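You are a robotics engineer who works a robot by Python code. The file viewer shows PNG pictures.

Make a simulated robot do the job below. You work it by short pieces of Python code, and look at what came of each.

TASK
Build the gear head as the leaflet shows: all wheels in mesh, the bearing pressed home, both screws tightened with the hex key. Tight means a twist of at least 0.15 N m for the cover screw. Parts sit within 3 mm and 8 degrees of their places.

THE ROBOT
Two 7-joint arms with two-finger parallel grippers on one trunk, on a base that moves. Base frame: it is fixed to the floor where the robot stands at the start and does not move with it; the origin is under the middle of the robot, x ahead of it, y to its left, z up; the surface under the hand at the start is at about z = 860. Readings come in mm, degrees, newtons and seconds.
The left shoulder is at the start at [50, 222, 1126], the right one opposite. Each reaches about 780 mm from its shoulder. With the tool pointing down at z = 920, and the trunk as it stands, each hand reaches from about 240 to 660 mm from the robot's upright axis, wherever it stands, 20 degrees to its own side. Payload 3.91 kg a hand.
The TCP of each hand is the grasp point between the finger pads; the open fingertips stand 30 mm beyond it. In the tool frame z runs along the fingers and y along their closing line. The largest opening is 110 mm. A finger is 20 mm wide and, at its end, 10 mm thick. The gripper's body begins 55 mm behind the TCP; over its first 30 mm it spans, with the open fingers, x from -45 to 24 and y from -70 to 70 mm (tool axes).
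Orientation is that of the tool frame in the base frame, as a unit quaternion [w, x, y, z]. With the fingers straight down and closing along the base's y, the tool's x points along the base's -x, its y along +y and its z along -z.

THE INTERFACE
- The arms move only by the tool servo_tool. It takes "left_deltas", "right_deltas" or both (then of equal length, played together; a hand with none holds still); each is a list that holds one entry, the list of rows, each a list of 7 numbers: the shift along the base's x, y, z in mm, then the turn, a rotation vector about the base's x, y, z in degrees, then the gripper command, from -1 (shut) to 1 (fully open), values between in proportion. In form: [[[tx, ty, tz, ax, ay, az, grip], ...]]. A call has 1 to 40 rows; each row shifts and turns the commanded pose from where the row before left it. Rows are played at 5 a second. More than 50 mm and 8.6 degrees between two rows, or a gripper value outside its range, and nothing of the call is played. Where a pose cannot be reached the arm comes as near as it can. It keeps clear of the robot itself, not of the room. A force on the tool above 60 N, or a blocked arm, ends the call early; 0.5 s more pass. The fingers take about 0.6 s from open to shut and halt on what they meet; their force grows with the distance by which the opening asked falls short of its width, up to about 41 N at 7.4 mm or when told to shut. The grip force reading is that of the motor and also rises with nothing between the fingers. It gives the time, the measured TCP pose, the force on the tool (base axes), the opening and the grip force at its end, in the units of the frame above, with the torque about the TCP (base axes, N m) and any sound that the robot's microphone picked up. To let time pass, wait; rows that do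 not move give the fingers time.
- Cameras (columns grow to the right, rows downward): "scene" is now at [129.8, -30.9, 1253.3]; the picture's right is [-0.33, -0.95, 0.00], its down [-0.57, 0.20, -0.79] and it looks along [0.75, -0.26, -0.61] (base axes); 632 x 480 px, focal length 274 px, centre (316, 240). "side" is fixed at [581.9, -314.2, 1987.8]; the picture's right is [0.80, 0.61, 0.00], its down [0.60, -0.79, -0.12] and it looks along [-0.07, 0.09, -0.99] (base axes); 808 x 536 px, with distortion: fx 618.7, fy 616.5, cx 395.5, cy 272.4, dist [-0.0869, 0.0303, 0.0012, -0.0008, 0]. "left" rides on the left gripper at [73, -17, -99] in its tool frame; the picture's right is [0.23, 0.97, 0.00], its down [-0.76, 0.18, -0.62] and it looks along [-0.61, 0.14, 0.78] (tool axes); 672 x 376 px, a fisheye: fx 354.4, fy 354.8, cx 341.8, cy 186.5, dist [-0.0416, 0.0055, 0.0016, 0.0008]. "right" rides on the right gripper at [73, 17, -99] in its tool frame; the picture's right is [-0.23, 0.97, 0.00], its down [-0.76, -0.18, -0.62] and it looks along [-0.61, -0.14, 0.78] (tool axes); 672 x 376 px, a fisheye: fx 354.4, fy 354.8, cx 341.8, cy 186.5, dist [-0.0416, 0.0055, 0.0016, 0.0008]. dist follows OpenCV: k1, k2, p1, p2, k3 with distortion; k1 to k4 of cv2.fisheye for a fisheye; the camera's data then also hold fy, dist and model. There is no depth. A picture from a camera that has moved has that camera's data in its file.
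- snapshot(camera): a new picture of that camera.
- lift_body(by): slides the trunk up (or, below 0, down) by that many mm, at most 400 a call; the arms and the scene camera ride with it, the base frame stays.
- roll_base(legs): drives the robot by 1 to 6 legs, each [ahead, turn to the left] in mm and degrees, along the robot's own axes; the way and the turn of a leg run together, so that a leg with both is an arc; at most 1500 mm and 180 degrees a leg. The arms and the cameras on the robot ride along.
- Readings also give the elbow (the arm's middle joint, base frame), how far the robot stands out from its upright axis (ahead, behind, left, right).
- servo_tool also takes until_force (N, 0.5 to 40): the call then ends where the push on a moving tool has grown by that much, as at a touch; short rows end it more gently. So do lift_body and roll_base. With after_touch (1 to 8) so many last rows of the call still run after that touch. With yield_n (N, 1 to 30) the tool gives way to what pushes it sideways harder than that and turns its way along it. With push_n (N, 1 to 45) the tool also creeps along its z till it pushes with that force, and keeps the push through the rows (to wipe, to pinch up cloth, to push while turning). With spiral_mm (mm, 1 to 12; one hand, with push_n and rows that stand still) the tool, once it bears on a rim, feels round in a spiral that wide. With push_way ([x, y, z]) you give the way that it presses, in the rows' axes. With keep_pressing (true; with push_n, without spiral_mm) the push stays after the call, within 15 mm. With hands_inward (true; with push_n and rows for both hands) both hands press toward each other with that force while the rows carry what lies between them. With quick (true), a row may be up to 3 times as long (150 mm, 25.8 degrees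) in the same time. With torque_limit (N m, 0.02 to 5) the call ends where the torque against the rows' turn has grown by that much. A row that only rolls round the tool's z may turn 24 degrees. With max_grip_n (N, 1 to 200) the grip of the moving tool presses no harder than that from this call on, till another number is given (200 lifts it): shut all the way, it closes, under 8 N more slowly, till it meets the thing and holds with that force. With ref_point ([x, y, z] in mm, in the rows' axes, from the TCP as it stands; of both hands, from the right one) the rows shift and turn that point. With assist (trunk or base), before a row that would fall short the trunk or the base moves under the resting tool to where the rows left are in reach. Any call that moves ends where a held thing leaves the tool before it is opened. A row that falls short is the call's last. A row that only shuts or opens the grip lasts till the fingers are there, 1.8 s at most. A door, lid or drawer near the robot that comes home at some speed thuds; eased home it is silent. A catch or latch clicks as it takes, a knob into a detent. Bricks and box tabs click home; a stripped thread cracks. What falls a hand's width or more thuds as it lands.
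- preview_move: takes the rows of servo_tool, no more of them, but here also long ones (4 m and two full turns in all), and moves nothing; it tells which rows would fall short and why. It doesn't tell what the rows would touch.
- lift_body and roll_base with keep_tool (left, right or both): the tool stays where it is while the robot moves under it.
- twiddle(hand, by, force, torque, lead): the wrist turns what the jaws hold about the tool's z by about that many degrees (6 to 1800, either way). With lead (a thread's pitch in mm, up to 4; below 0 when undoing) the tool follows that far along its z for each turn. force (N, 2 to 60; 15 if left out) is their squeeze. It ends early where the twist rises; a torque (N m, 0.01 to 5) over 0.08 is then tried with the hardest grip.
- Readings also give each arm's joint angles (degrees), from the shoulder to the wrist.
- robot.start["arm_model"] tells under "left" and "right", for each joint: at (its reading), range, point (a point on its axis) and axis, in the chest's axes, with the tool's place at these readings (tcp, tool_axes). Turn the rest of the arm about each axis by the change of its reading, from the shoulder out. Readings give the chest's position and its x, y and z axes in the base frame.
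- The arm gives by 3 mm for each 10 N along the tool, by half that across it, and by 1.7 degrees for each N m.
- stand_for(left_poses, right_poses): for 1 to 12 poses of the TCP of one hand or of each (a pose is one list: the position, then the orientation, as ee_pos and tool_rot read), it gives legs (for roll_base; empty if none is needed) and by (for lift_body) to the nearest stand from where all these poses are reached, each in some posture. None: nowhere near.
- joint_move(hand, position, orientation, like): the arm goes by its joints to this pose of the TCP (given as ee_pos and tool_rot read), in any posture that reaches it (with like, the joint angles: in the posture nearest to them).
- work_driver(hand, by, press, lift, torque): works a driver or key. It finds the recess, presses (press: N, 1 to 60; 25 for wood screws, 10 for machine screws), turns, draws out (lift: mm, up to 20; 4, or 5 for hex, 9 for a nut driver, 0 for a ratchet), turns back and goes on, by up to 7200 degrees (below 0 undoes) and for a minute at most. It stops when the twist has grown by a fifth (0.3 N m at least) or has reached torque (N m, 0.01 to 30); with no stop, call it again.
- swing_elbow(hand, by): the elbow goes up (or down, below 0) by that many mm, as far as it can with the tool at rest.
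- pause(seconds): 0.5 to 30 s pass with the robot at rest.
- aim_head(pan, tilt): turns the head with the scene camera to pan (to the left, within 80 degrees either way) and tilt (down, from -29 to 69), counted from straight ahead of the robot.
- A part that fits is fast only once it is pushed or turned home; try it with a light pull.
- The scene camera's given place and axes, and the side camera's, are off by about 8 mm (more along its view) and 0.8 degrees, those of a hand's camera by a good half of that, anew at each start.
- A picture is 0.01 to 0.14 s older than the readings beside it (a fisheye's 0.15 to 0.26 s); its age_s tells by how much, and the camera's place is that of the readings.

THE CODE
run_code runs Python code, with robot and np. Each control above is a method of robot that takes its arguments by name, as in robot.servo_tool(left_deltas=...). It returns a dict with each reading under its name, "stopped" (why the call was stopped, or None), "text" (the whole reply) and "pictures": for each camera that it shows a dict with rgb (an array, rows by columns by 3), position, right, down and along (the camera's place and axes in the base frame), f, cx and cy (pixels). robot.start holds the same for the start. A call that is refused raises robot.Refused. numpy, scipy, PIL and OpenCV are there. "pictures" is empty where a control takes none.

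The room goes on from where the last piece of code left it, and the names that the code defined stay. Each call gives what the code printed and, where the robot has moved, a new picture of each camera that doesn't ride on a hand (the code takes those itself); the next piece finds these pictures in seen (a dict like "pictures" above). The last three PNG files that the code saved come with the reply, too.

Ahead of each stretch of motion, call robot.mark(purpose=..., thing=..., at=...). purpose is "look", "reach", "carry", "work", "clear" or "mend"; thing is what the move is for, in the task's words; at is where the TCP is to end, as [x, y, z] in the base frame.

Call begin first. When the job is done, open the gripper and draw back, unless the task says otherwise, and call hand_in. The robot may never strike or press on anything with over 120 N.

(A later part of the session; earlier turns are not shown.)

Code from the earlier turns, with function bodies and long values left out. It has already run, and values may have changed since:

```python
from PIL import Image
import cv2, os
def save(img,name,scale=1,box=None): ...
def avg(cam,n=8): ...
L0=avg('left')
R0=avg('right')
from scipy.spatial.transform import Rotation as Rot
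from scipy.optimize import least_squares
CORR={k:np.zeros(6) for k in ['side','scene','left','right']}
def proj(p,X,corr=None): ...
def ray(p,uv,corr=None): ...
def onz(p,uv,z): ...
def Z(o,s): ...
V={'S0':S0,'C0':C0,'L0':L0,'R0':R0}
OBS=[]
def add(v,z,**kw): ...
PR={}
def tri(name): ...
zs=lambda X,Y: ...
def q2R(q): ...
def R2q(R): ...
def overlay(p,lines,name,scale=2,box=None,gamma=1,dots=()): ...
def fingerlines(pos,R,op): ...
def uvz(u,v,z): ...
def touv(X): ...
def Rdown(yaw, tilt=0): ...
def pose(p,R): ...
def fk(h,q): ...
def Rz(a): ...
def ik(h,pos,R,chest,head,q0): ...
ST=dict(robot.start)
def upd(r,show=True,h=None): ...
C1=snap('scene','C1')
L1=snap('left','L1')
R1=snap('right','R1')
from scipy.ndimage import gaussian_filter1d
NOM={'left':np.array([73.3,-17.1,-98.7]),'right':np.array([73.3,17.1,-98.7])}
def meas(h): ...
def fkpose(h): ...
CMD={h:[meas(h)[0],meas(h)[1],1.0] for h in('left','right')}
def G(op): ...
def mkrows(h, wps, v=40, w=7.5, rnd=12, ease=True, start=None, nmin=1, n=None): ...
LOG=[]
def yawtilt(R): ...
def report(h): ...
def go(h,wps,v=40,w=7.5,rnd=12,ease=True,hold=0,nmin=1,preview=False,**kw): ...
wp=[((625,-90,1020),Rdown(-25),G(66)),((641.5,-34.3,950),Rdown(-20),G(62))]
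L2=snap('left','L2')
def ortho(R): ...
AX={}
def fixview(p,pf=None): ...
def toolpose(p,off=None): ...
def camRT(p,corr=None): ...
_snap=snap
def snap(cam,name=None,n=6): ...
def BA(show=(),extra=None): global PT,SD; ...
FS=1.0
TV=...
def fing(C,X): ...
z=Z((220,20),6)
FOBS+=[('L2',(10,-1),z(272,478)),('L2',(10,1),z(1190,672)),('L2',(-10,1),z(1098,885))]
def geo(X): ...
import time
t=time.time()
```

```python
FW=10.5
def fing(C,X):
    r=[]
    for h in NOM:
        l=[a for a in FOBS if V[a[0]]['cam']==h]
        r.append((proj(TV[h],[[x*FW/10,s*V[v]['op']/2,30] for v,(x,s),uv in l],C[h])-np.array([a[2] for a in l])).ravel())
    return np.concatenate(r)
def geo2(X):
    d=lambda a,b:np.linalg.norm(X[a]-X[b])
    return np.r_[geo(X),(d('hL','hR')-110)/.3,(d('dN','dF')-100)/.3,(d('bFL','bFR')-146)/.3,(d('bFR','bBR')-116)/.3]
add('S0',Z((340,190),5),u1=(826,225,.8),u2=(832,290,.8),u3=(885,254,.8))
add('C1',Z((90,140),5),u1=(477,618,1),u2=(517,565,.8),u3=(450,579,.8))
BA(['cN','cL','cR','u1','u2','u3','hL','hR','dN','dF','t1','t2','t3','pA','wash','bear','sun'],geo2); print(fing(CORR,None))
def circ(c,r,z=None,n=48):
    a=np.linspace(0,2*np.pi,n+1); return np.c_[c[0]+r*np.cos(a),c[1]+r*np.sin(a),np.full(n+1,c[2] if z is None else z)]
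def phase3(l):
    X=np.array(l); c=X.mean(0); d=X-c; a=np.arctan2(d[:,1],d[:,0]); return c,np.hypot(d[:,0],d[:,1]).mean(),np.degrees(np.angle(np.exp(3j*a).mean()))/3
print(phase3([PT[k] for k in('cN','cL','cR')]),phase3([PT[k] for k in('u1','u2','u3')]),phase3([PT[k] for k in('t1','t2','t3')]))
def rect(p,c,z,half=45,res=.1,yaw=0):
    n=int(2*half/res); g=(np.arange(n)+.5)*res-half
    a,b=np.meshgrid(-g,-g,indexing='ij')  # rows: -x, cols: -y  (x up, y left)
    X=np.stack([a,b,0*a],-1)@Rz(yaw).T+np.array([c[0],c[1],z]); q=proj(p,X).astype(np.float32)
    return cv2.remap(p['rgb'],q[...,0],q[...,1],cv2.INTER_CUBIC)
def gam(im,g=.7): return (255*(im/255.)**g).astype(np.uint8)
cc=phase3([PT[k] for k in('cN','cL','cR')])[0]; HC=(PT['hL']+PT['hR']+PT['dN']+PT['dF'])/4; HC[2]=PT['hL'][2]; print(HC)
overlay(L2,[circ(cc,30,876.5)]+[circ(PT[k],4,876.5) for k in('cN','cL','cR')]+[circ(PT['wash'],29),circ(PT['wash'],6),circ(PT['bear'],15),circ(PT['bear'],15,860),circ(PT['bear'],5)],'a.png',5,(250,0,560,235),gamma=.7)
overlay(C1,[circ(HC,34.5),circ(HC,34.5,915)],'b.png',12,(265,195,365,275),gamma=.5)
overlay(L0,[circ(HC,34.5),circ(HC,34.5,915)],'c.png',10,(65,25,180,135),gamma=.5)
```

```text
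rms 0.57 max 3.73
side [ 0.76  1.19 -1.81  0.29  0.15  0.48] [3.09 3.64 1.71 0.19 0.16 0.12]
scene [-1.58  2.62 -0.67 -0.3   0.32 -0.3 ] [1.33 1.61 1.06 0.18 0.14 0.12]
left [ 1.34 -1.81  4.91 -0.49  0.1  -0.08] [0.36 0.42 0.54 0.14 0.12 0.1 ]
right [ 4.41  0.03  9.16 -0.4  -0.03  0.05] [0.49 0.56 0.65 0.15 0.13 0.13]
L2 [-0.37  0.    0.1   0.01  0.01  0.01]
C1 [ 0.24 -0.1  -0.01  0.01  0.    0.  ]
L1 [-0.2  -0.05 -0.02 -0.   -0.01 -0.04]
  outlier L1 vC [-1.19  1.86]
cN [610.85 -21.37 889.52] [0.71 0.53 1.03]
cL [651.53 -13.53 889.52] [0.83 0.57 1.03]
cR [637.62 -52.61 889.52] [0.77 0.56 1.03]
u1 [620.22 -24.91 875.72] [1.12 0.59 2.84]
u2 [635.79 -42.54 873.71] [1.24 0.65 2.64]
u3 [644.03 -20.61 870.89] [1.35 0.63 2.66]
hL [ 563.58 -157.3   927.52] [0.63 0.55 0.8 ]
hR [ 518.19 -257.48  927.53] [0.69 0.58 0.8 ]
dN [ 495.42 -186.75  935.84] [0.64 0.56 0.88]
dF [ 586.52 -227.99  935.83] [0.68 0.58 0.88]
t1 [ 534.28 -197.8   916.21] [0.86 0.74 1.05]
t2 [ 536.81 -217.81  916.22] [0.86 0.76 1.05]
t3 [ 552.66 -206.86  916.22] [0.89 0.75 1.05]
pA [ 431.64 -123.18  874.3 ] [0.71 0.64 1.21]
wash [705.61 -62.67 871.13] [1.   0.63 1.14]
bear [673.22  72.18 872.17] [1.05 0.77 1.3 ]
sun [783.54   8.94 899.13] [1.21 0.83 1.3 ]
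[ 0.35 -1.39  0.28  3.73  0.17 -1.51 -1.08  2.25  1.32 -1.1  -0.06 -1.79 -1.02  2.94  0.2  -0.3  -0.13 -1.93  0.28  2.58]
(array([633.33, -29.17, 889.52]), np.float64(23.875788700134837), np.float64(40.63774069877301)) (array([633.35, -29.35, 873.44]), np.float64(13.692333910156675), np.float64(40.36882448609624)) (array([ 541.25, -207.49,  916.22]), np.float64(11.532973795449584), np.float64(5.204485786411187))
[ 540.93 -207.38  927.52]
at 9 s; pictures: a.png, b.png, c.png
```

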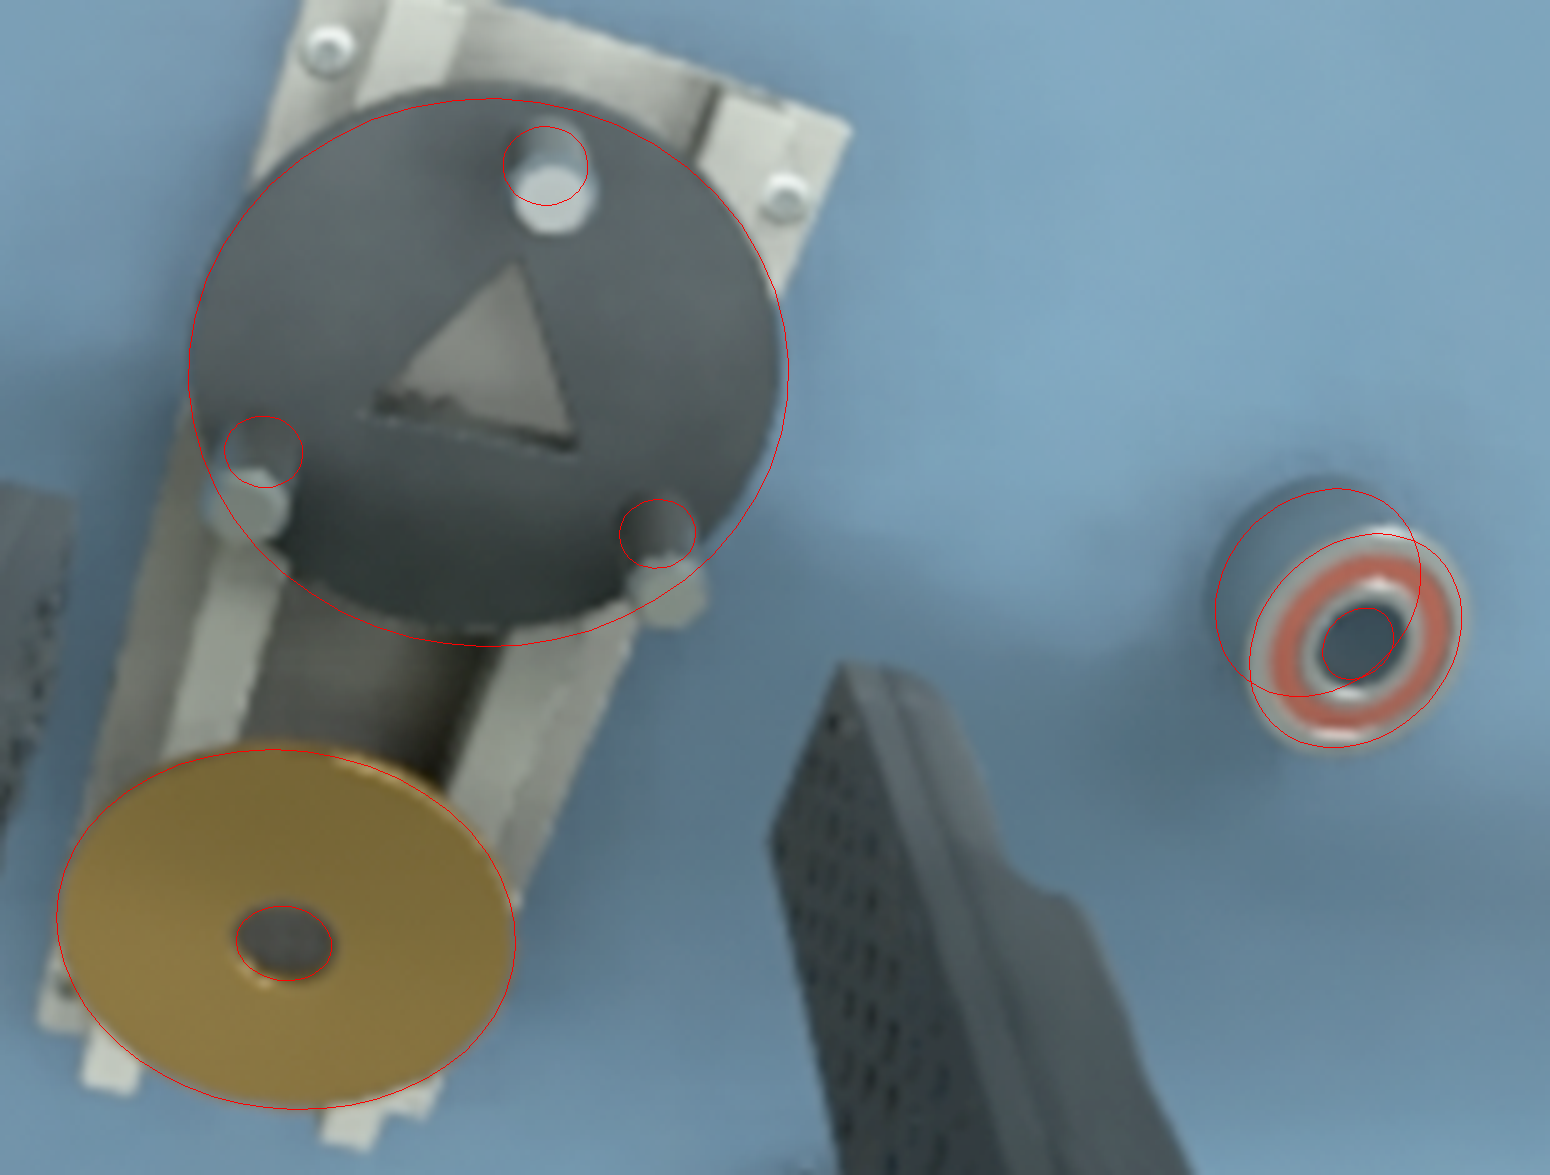

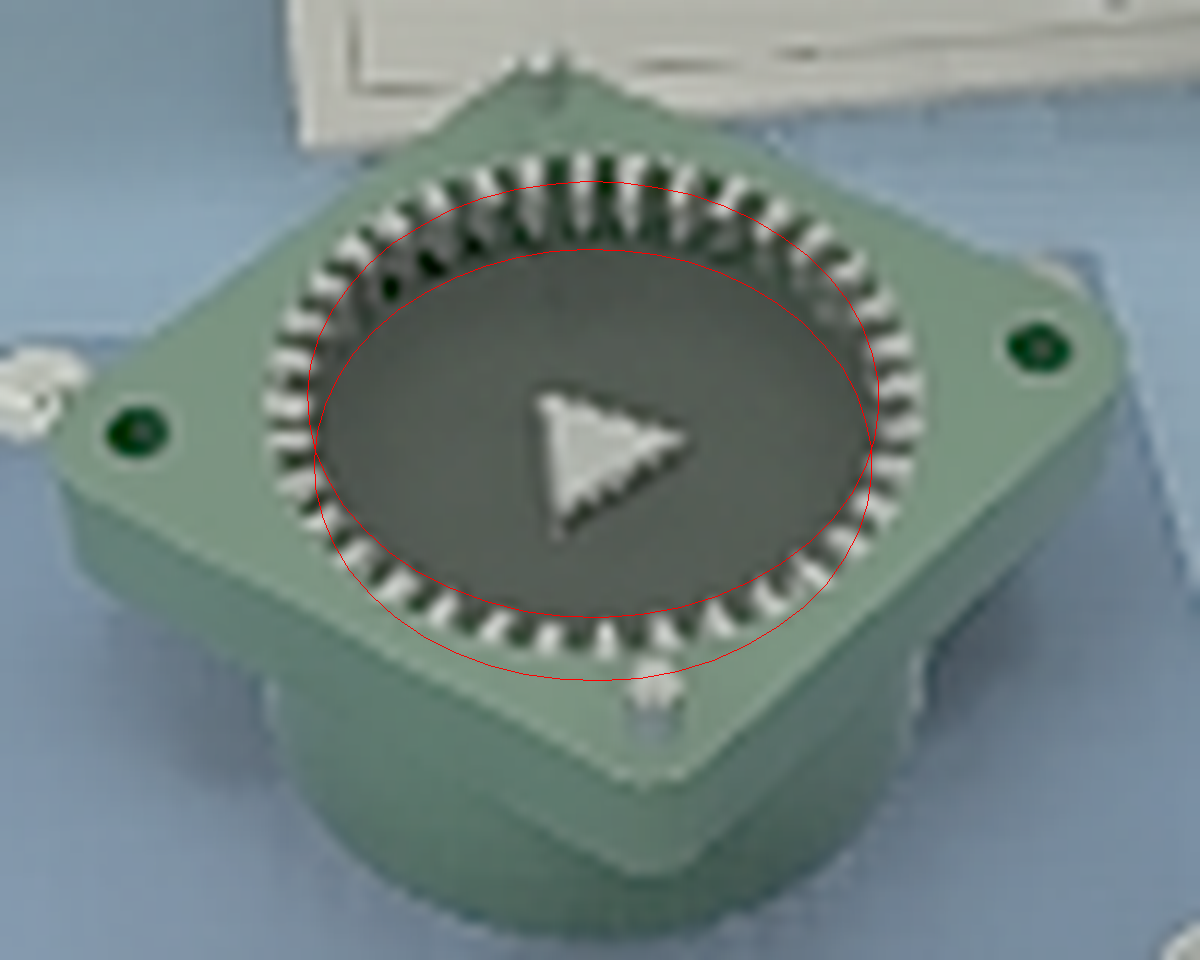

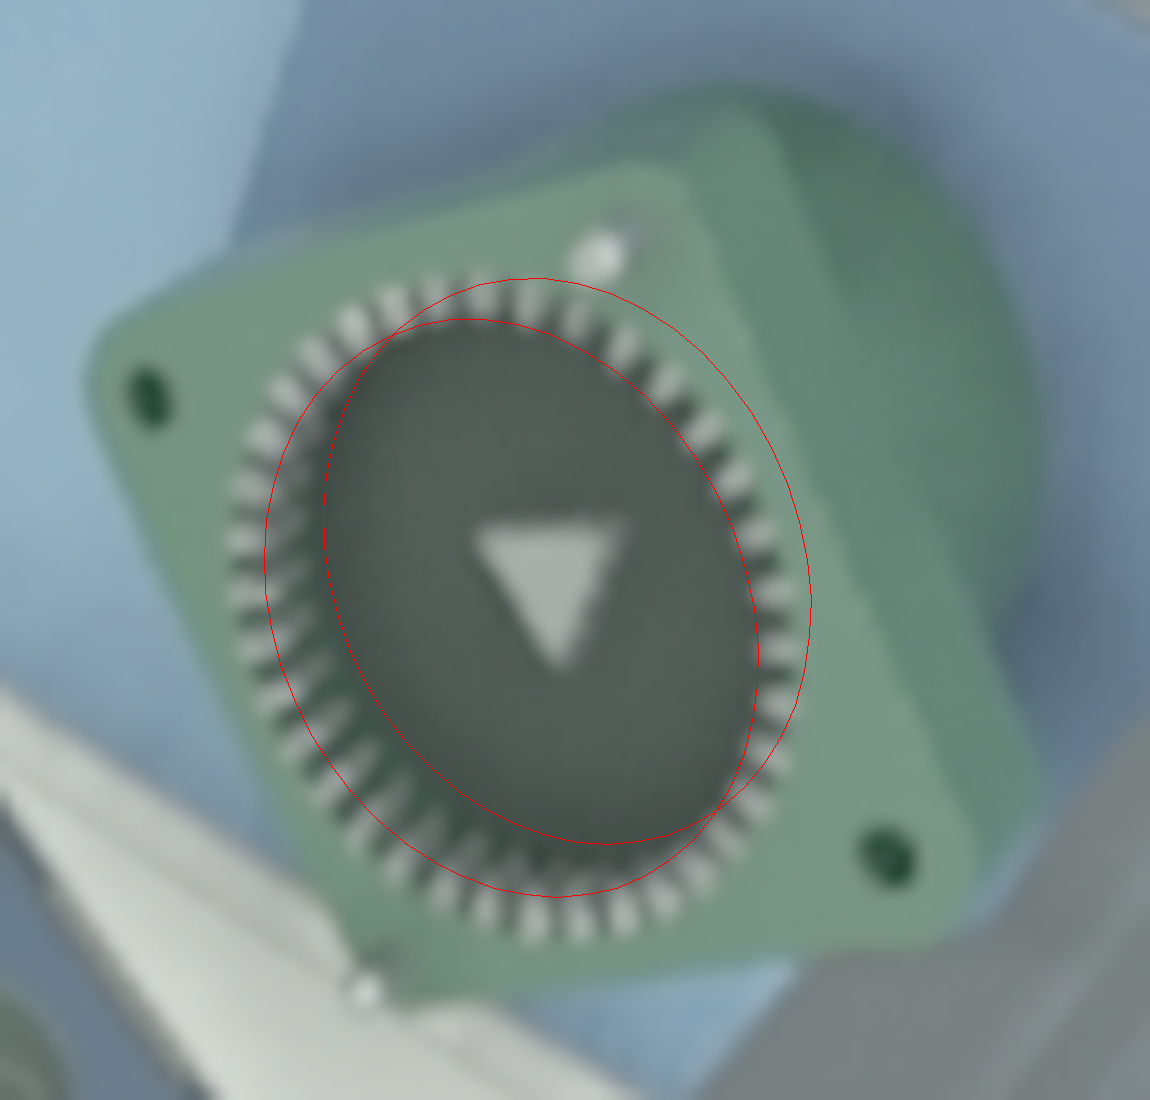

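```python
for FW in (9.6,9.3):
    BA(['cN','cL','cR','hL','pA','wash','bear','sun','vN','q1'],geo2); print(fing(CORR,None))
```

```text
rms 0.45 max 2.31
side [ 1.22  1.16 -1.69  0.27  0.14  0.42] [3.08 3.63 1.71 0.19 0.16 0.11]
scene [-1.43  2.43 -0.18 -0.31  0.29 -0.35] [1.32 1.6  1.06 0.18 0.14 0.12]
left [ 1.27 -1.43  5.36 -0.44  0.12 -0.13] [0.36 0.38 0.51 0.13 0.12 0.09]
right [ 4.69  0.27  9.72 -0.41 -0.05 -0.04] [0.49 0.47 0.64 0.15 0.13 0.13]
L2 [-0.52  0.08  0.    0.01  0.01  0.01]
C1 [ 0.31 -0.07  0.02  0.01 -0.    0.01]
L1 [-0.03  0.    0.03  0.   -0.01 -0.04]
  outlier L1 vC [-1.17  1.85]
cN [611.16 -21.41 889.2 ] [0.7  0.53 1.01]
cL [651.84 -13.53 889.19] [0.82 0.57 1.01]
cR [637.96 -52.64 889.2 ] [0.76 0.55 1.01]
hL [ 564.   -157.38  927.3 ] [0.62 0.55 0.79]
pA [ 432.01 -123.44  874.08] [0.71 0.64 1.2 ]
wash [705.93 -62.62 870.81] [1.   0.63 1.12]
bear [673.44  72.22 871.81] [1.04 0.76 1.28]
sun [783.83   9.09 898.78] [1.21 0.82 1.28]
vN [825.02 -78.4  861.48] [1.23 0.83 1.3 ]
q1 [ 384.81 -381.67  860.7 ] [0.88 0.9  1.62]
[ 0.02 -0.44  0.04  1.05 -0.29 -0.45 -0.01  0.23  0.94 -0.08 -0.51 -0.72 -0.16  0.72  0.16  0.47  0.04 -0.71  0.2   0.05]
rms 0.45 max 2.31
side [ 1.38  1.14 -1.6   0.26  0.14  0.41] [3.08 3.63 1.71 0.19 0.16 0.12]
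scene [-1.38  2.4  -0.01 -0.31  0.28 -0.37] [1.32 1.6  1.06 0.18 0.14 0.12]
left [ 1.25 -1.34  5.52 -0.43  0.13 -0.14] [0.36 0.38 0.51 0.13 0.12 0.09]
right [ 4.79  0.33  9.92 -0.41 -0.05 -0.08] [0.49 0.48 0.63 0.15 0.13 0.13]
L2 [-0.58  0.1  -0.03  0.01  0.01  0.01]
C1 [ 0.34 -0.06  0.02  0.01 -0.    0.01]
L1 [ 0.03  0.01  0.04  0.   -0.02 -0.04]
  outlier L1 vC [-1.16  1.85]
cN [611.23 -21.41 889.05] [0.71 0.53 1.01]
cL [651.9  -13.52 889.04] [0.83 0.57 1.01]
cR [638.04 -52.64 889.05] [0.77 0.55 1.01]
hL [ 564.11 -157.4   927.18] [0.63 0.55 0.79]
pA [ 432.1  -123.51  873.98] [0.71 0.64 1.2 ]
wash [706.   -62.6  870.66] [1.   0.63 1.12]
bear [673.48  72.24 871.65] [1.04 0.77 1.28]
sun [783.88   9.14 898.62] [1.21 0.82 1.28]
vN [825.11 -78.34 861.3 ] [1.24 0.83 1.3 ]
q1 [ 384.99 -381.76  860.63] [0.88 0.9  1.62]
[-0.13 -0.   -0.06  0.26 -0.43  0.01  0.35 -0.34  0.79  0.37 -0.66 -0.24  0.13  0.08  0.12  0.79  0.11 -0.23  0.18 -0.73]
at 9 s; pictures: none, as the robot has not moved
```

```python
FW=9.4
go('left',[((643.8,-33.2,916.3),Rdown(-19.4),G(58))],v=14)
L3=snap('left','L3')
overlay(L3,[],'a.png',6,(230,0,480,190),gamma=.7)
```

```text
clock: 9.7 | left_ee_pos: [646.5, -33.2, 916.2] | left_tool_rot: [-0.001, 0.168, 0.986, 0.0] | left_wrist_force: [0.7, 0.0, -1.1] | left_wrist_torque: [0.05, -0.02, 0.02] | left_opening: 58.8 | left_gripper_force: 0.1 | left_joint angles: [93.8, 83.5, -99.2, 135.8, 86.5, -85.8, 83.1] | left joints allow a turn about the tool's z of: [250.0, -80.0] | robot x, y, heading: [229.4, 0.1, -49.9] | chest position: [227.7, 0.7, 1127.0]
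  cmd [643.8 -33.2 916.3] meas-cmd [ 2.7  0.  -0.1] fk-cmd [ 2.85  0.76 -0.78] rot [0.02 0.11 0.06] yaw -19.34
at 10 s; pictures: scene, side, a.png
```

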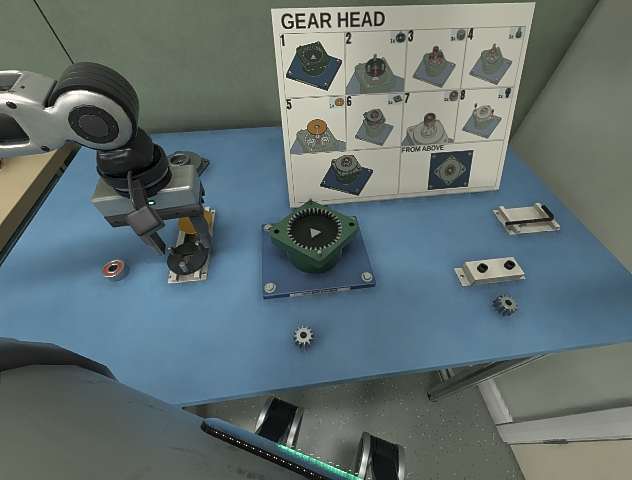

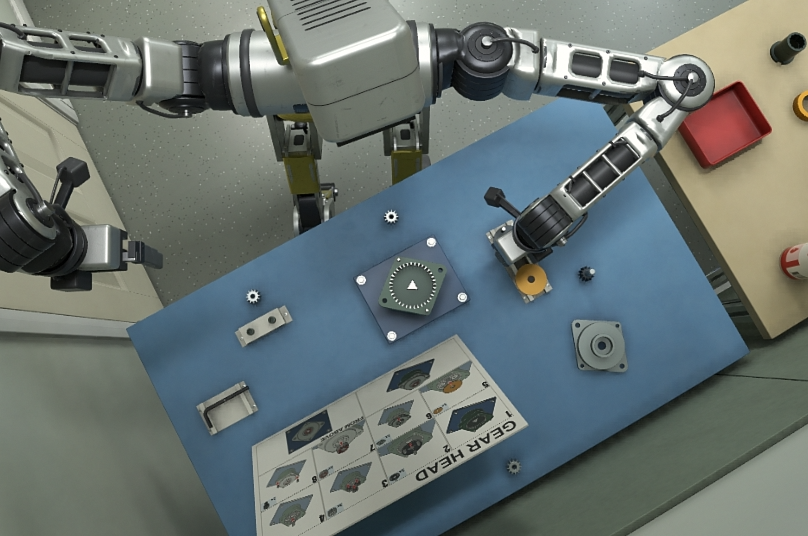

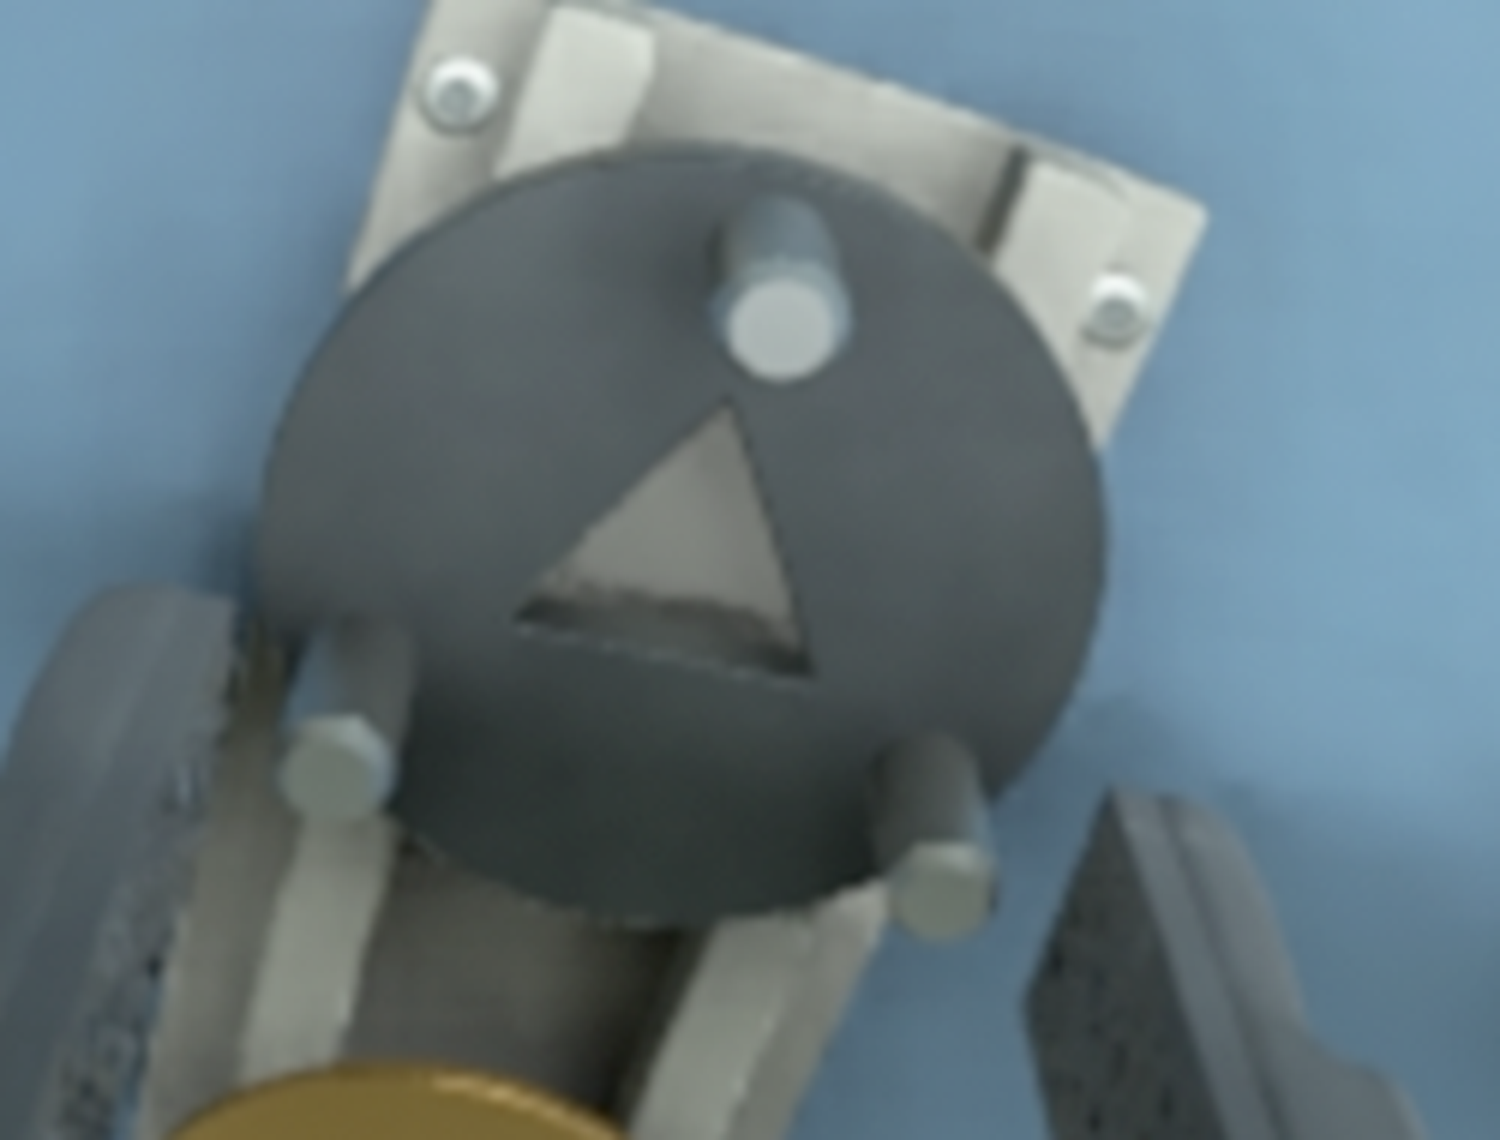

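```python
z=Z((230,0),6)
FOBS+=[('L3',(10,-1),z(238,601)),('L3',(10,1),z(1111,786)),('L3',(-10,1),z(1020,1008))]
add('L3',z,cN=(780,329,.25),cR=(334,773,.25),cL=(940,897,.25),u1=(731,392,.5),u2=(506,624,.5),u3=(819,682,.5),rk=(1116,314))
BA(['cN','cL','cR','u1','u2','u3','hL','pA'],geo2); print(fing(CORR,None))
def intool(p,X):
    t,R=toolpose(p); return (np.array(X)-t)@R
print(toolpose(L3)[0],L3['tcp'],toolpose(L2)[0],L2['tcp'])
print(intool(L3,[PT[k] for k in('cN','cL','cR','u1','u2','u3')]),phase3([PT[k] for k in('cN','cL','cR')]))
```

```text
rms 0.47 max 2.36
side [ 1.2   1.1  -1.75  0.24  0.15  0.45] [3.06 3.62 1.66 0.19 0.16 0.11]
scene [-1.52  2.38  0.2  -0.29  0.31 -0.34] [1.32 1.59 1.05 0.17 0.14 0.12]
left [ 1.3  -1.54  5.64 -0.48  0.1  -0.13] [0.32 0.34 0.47 0.12 0.11 0.09]
right [ 4.83  0.22  9.89 -0.44 -0.08 -0.05] [0.48 0.47 0.63 0.14 0.13 0.13]
C1 [ 0.35 -0.08  0.05  0.01 -0.    0.  ]
L1 [ 0.1  -0.01  0.13  0.   -0.02 -0.05]
L3 [-0.52  0.37 -0.14 -0.   -0.    0.  ]
  outlier C1 cL [ 0.06 -0.8 ]
  outlier L1 vC [-1.16  1.89]
cN [611.66 -21.65 889.04] [0.55 0.41 0.9 ]
cL [652.32 -14.04 889.04] [0.69 0.44 0.91]
cR [638.48 -52.9  889.04] [0.63 0.44 0.9 ]
u1 [620.99 -25.06 873.56] [1.07 0.45 2.76]
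u2 [636.94 -42.59 872.4 ] [1.12 0.53 2.3 ]
u3 [644.8  -20.79 870.6 ] [1.26 0.47 2.4 ]
hL [ 564.39 -157.64  927.1 ] [0.53 0.5  0.72]
pA [ 432.4  -123.66  873.86] [0.64 0.6  1.16]
[-0.19 -0.08 -0.11  0.61 -0.14 -0.08  0.44 -0.07  0.79  0.28 -0.43 -0.34  0.19  0.38  0.33  0.46 -0.76 -0.19 -0.13 -0.82  0.1   0.76  0.11 -0.42  0.23 -0.5 ]
[645.89 -32.96 915.34] [646.41 -33.33 915.48] [642.2  -34.41 948.51] [642.43 -34.3  948.44]
[[ 35.98  -0.65  26.38]
 [  0.15  20.01  26.29]
 [  0.32 -21.25  26.32]
 [ 26.02  -0.76  41.84]
 [  5.16 -12.02  42.97]
 [  4.96  11.15  44.74]] (array([634.16, -29.53, 889.04]), np.float64(23.824848441233446), np.float64(40.550369775397755))
at 10 s; pictures: none, as the robot has not moved
```

```python
def rel(h,d=(0,0,0),yaw=0,g=None): return (CMD[h][0]+np.array(d,float),Rz(yaw)@CMD[h][1],g)
def grip(h,g,**kw):
    r=upd(robot.servo_tool(**{h+'_deltas':[[[0,0,0,0,0,0,float(g)]]]},**kw),h=h); CMD[h][2]=g; report(h); return r
go('left',[rel('left',(-0.2,-0.55,-2.5))])
grip('left',-1,max_grip_n=25)
L4=snap('left','L4')
overlay(L4,[],'a.png',6,(230,0,480,190),gamma=.7)
```

```text
clock: 10.1 | left_ee_pos: [645.6, -32.7, 913.3] | left_tool_rot: [-0.001, 0.168, 0.986, 0.0] | left_wrist_force: [0.0, 0.2, -0.4] | left_wrist_torque: [0.0, -0.02, 0.0] | left_opening: 58.8 | left_gripper_force: 0.1 | left_joint angles: [93.5, 83.4, -99.4, 136.0, 86.1, -85.5, 83.4] | left joints allow a turn about the tool's z of: [250.0, -80.0] | robot x, y, heading: [229.4, 0.1, -49.9] | chest position: [227.6, 0.7, 1127.0]
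  cmd [643.6  -33.75 913.8 ] meas-cmd [ 2.    1.05 -0.5 ] fk-cmd [ 1.68  1.23 -0.27] rot [0.02 0.11 0.06] yaw -19.34
clock: 11.1 | left_ee_pos: [645.7, -32.8, 913.3] | left_tool_rot: [-0.001, 0.168, 0.986, 0.0] | left_wrist_force: [0.0, 0.6, 0.3] | left_mean force: [0.01, 0.12, 0.05] | left_wrist_torque: [0.0, -0.02, 0.01] | left_opening: 48.7 | left_gripper_force: 24.1 | left_joint angles: [93.4, 83.3, -99.4, 136.0, 86.1, -85.5, 83.4] | left joints allow a turn about the tool's z of: [250.0, -80.0] | robot x, y, heading: [229.4, 0.1, -49.9] | chest position: [227.5, 0.8, 1127.0]
  cmd [643.6  -33.75 913.8 ] meas-cmd [ 2.1   0.95 -0.5 ] fk-cmd [ 1.11  1.28 -0.66] rot [0.02 0.11 0.06] yaw -19.34
at 11 s; pictures: scene, side, a.png
```

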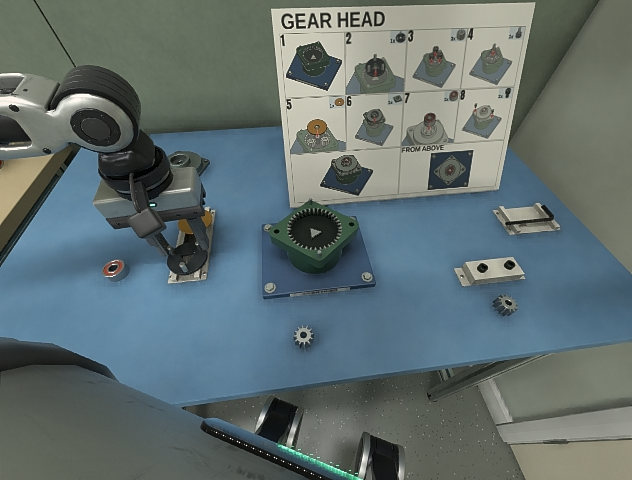

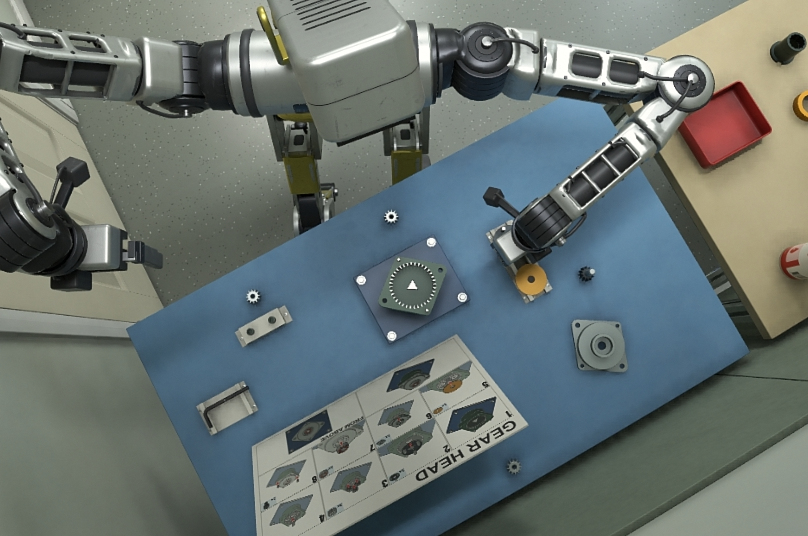

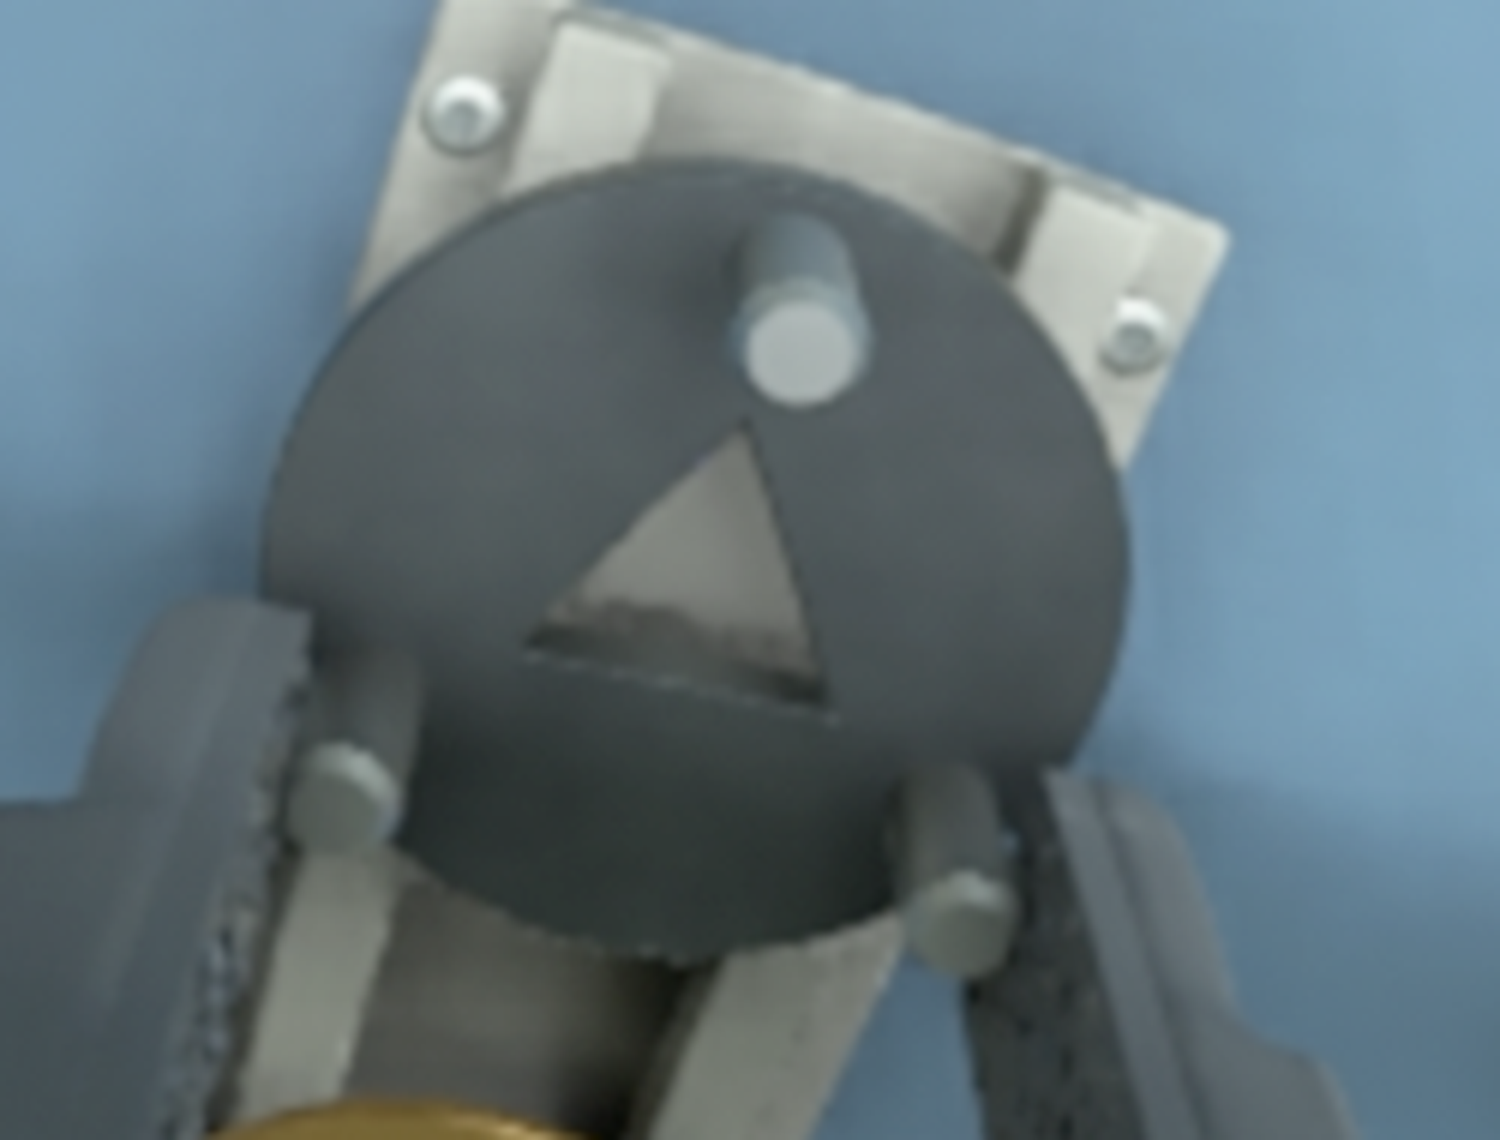

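```python
def hc():
    c=(PT['hL']+PT['hR']+PT['dN']+PT['dF'])/4; c[2]=PT['hL'][2]; return c
HC=hc(); print(HC,phase3([PT[k] for k in('t1','t2','t3')]))
R=Rdown(-54.8); T=HC-R@np.array([12.1,0,0]); 
robot.mark(purpose='carry',thing='planet carrier',at=[T[0],T[1],957])
c=CMD['left'][0]
go('left',[((c[0],c[1],960),),((c[0]-15,c[1]-25,1005),Rdown(-24)),((T[0],T[1],1008),R),((T[0],T[1],980),R)],v=30,rnd=8)
L5=snap('left','L5')
overlay(L5,[],'a.png',5,(190,0,510,250),gamma=.7,dots=[PT[k] for k in('hL','hR','dN','dF')])
```

```text
[ 541.75 -207.75  927.1 ] (array([ 542.08, -207.86,  915.8 ]), np.float64(11.537212456981761), np.float64(5.249034737044705))
clock: 14.1 | left_ee_pos: [550.4, -218.7, 978.9] | left_tool_rot: [0.0, 0.459, 0.888, 0.001] | left_wrist_force: [-0.1, 0.1, -0.6] | left_wrist_torque: [-0.01, -0.02, -0.04] | left_opening: 48.7 | left_gripper_force: 23.8 | left_joint angles: [101.3, 36.8, -94.0, 115.5, 99.4, -88.7, 73.7] | left joints allow a turn about the tool's z of: [240.0, -100.0] | robot x, y, heading: [229.4, 0.1, -49.9] | chest position: [227.0, 0.5, 1125.8]
  cmd [ 548.72 -217.63  980.  ] meas-cmd [ 1.68 -1.07 -1.1 ] fk-cmd [-0.18  0.41 -0.11] rot [ 0.1  -0.05  0.13] yaw -54.67
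at 14 s; pictures: scene, side, a.png
```

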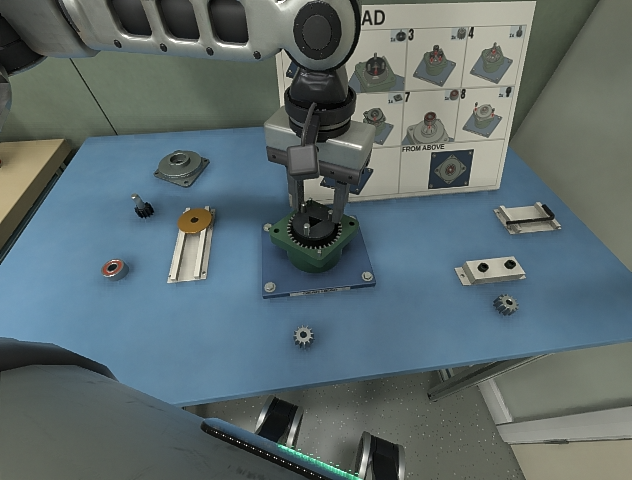

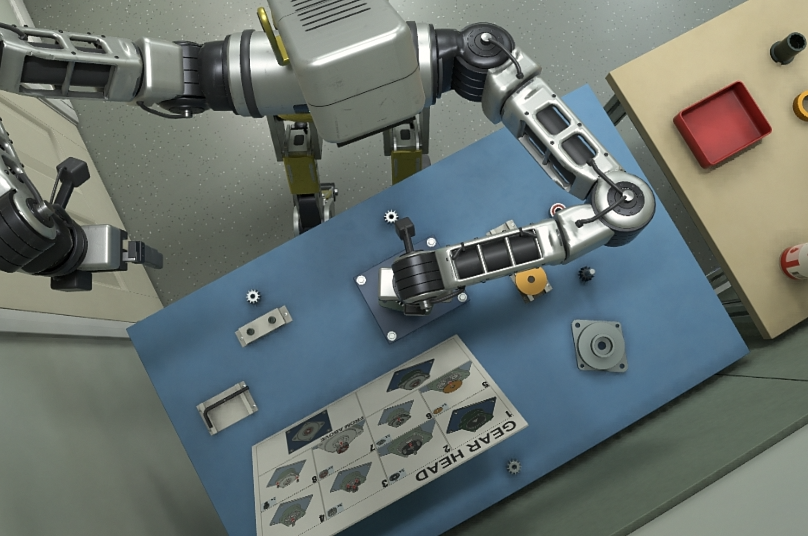

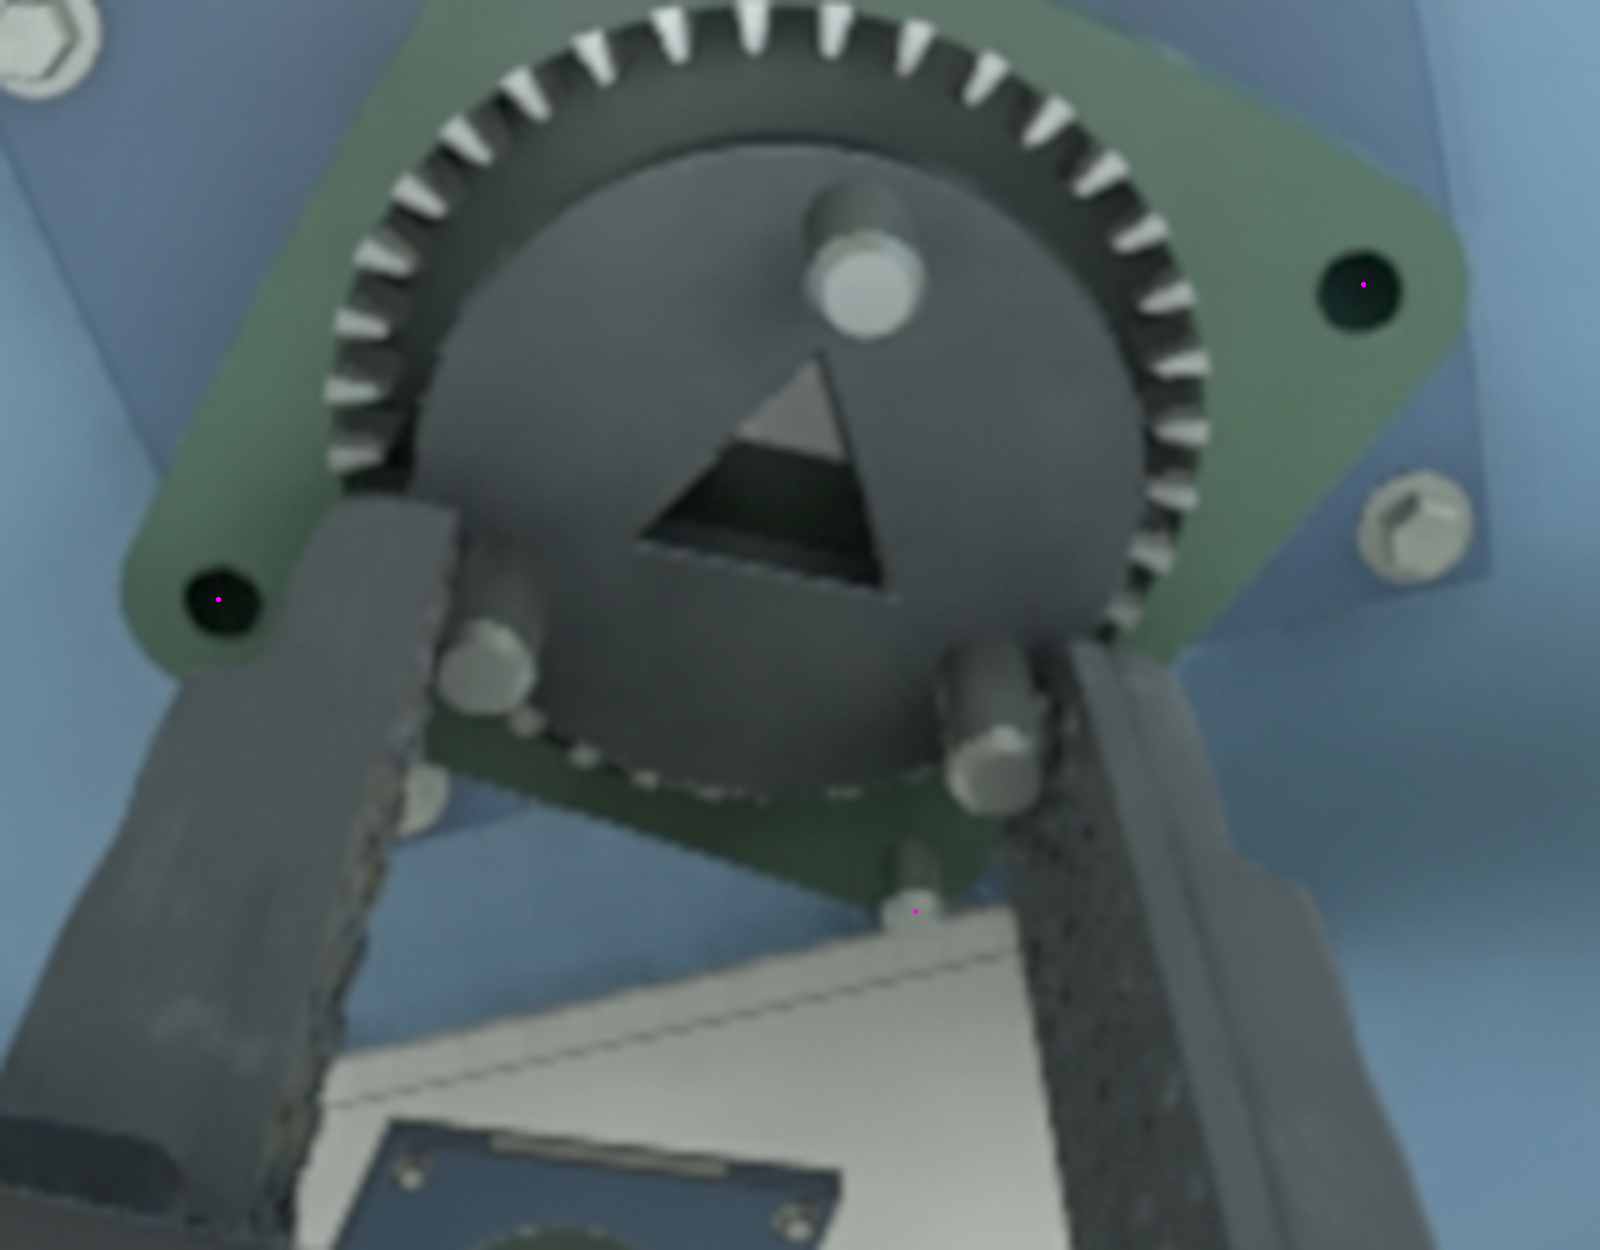

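```python
z=Z((190,0),5)
add('L5',z,hL=(1359.5,292,.25),hR=(222.5,602,.25),dF=(913,912,.8),bBL=(1421,530,.8))
OBS[:]=[o for o in OBS if not(o[0]=='L1' and o[1]=='vC')]
BA(['hL','hR','dN','dF','cN'],geo2); HC=hc()
print('HC',HC,'in tool',intool(L5,HC),toolpose(L5)[0])
z4=Z((230,0),6)
def tz(h,uv,zt):
    t,d=ray(TV[h],uv); return t+d*((zt-t[2])/d[...,2])[...,None]
for zt in (23.8,24.7):
    X=tz('left',[z(866,293),z(484,674),z(993,776)],zt); print(X,phase3(X))
    X=tz('left',[z(819,345),z(630,545),z(893,598)],zt+16.5); print(phase3(X))
from scipy.ndimage import map_coordinates
def samp(p,X,ch=None):
    g=p['rgb'].astype(float); g=g.mean(2) if ch is None else g@np.array(ch)
    q=proj(p,X); return map_coordinates(g,[q[...,1],q[...,0]],order=1,cval=np.nan)
def phase(p,c,rs,N,a0=0,a1=360,ch=None):
    a=np.radians(np.arange(a0,a1,.25)); out=[]
    for r in rs:
        I=samp(p,np.c_[c[0]+r*np.cos(a),c[1]+r*np.sin(a),np.full(len(a),c[2])],ch); ok=np.isfinite(I)
        F=((I[ok]-I[ok].mean())*np.exp(1j*N*a[ok])).mean(); out.append(F)
    F=np.mean(out); return round(float(np.degrees(np.angle(F))/N%(360/N)),2),round(float(abs(F)),1)
for v in('S0','C1','L0','R0'): print(v,phase(V[v],HC,[36,37,38],36))
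for a0 in range(20,220,40): print(a0,phase(L5,HC,[36,37,38],36,a0,a0+40))
Image.fromarray(gam(rect(L5,HC,HC[2],half=62))).save('a.png')
```

```text
rms 0.45 max 1.98
side [ 0.82  1.49 -2.38  0.25  0.17  0.44] [3.04 3.63 1.63 0.19 0.16 0.11]
scene [-1.31  2.55  0.19 -0.28  0.3  -0.33] [1.29 1.58 1.04 0.17 0.13 0.11]
left [ 1.21 -1.61  5.58 -0.51  0.13 -0.15] [0.31 0.33 0.46 0.12 0.1  0.09]
right [ 4.91  0.19  9.95 -0.44 -0.11 -0.05] [0.48 0.47 0.63 0.14 0.13 0.12]
L1 [ 0.13 -0.1   0.09  0.   -0.02 -0.04]
L3 [-0.35  0.38 -0.22 -0.   -0.    0.  ]
L5 [-0.35  0.29  0.39 -0.    0.    0.  ]
hL [ 564.76 -157.99  926.63] [0.44 0.4  0.63]
hR [ 519.35 -258.09  926.63] [0.48 0.45 0.63]
dN [ 496.35 -187.3   935.17] [0.52 0.48 0.76]
dF [ 587.47 -228.52  935.16] [0.55 0.47 0.76]
cN [611.87 -21.68 888.8 ] [0.51 0.39 0.88]
HC [ 541.98 -207.98  926.63] in tool [11.8  -0.71 53.25] [ 549.35 -217.29  979.87]
[[ 35.66   0.41  23.8 ]
 [ -0.76 -20.32  23.8 ]
 [ -0.8   20.78  23.8 ]] (array([11.37,  0.29, 23.8 ]), np.float64(24.01134872020745), np.float64(0.17352098785097306))
(array([11.42,  0.44, 40.3 ]), np.float64(13.587517750209152), np.float64(-0.8256171891194076))
[[ 35.39   0.53  24.7 ]
 [ -1.31 -20.35  24.7 ]
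 [ -1.36  21.05  24.7 ]] (array([10.91,  0.41, 24.7 ]), np.float64(24.195838648481796), np.float64(0.17352098785097658))
(array([11.02,  0.55, 41.2 ]), np.float64(13.679026508168022), np.float64(-0.8256171891194062))
S0 (0.52, 31.3)
C1 (0.56, 19.5)
L0 (0.49, 10.1)
R0 (0.52, 10.0)
20 (0.73, 16.3)
60 (0.33, 26.0)
100 (0.34, 29.9)
140 (0.52, 32.6)
180 (0.63, 24.1)
at 14 s; pictures: a.png
```

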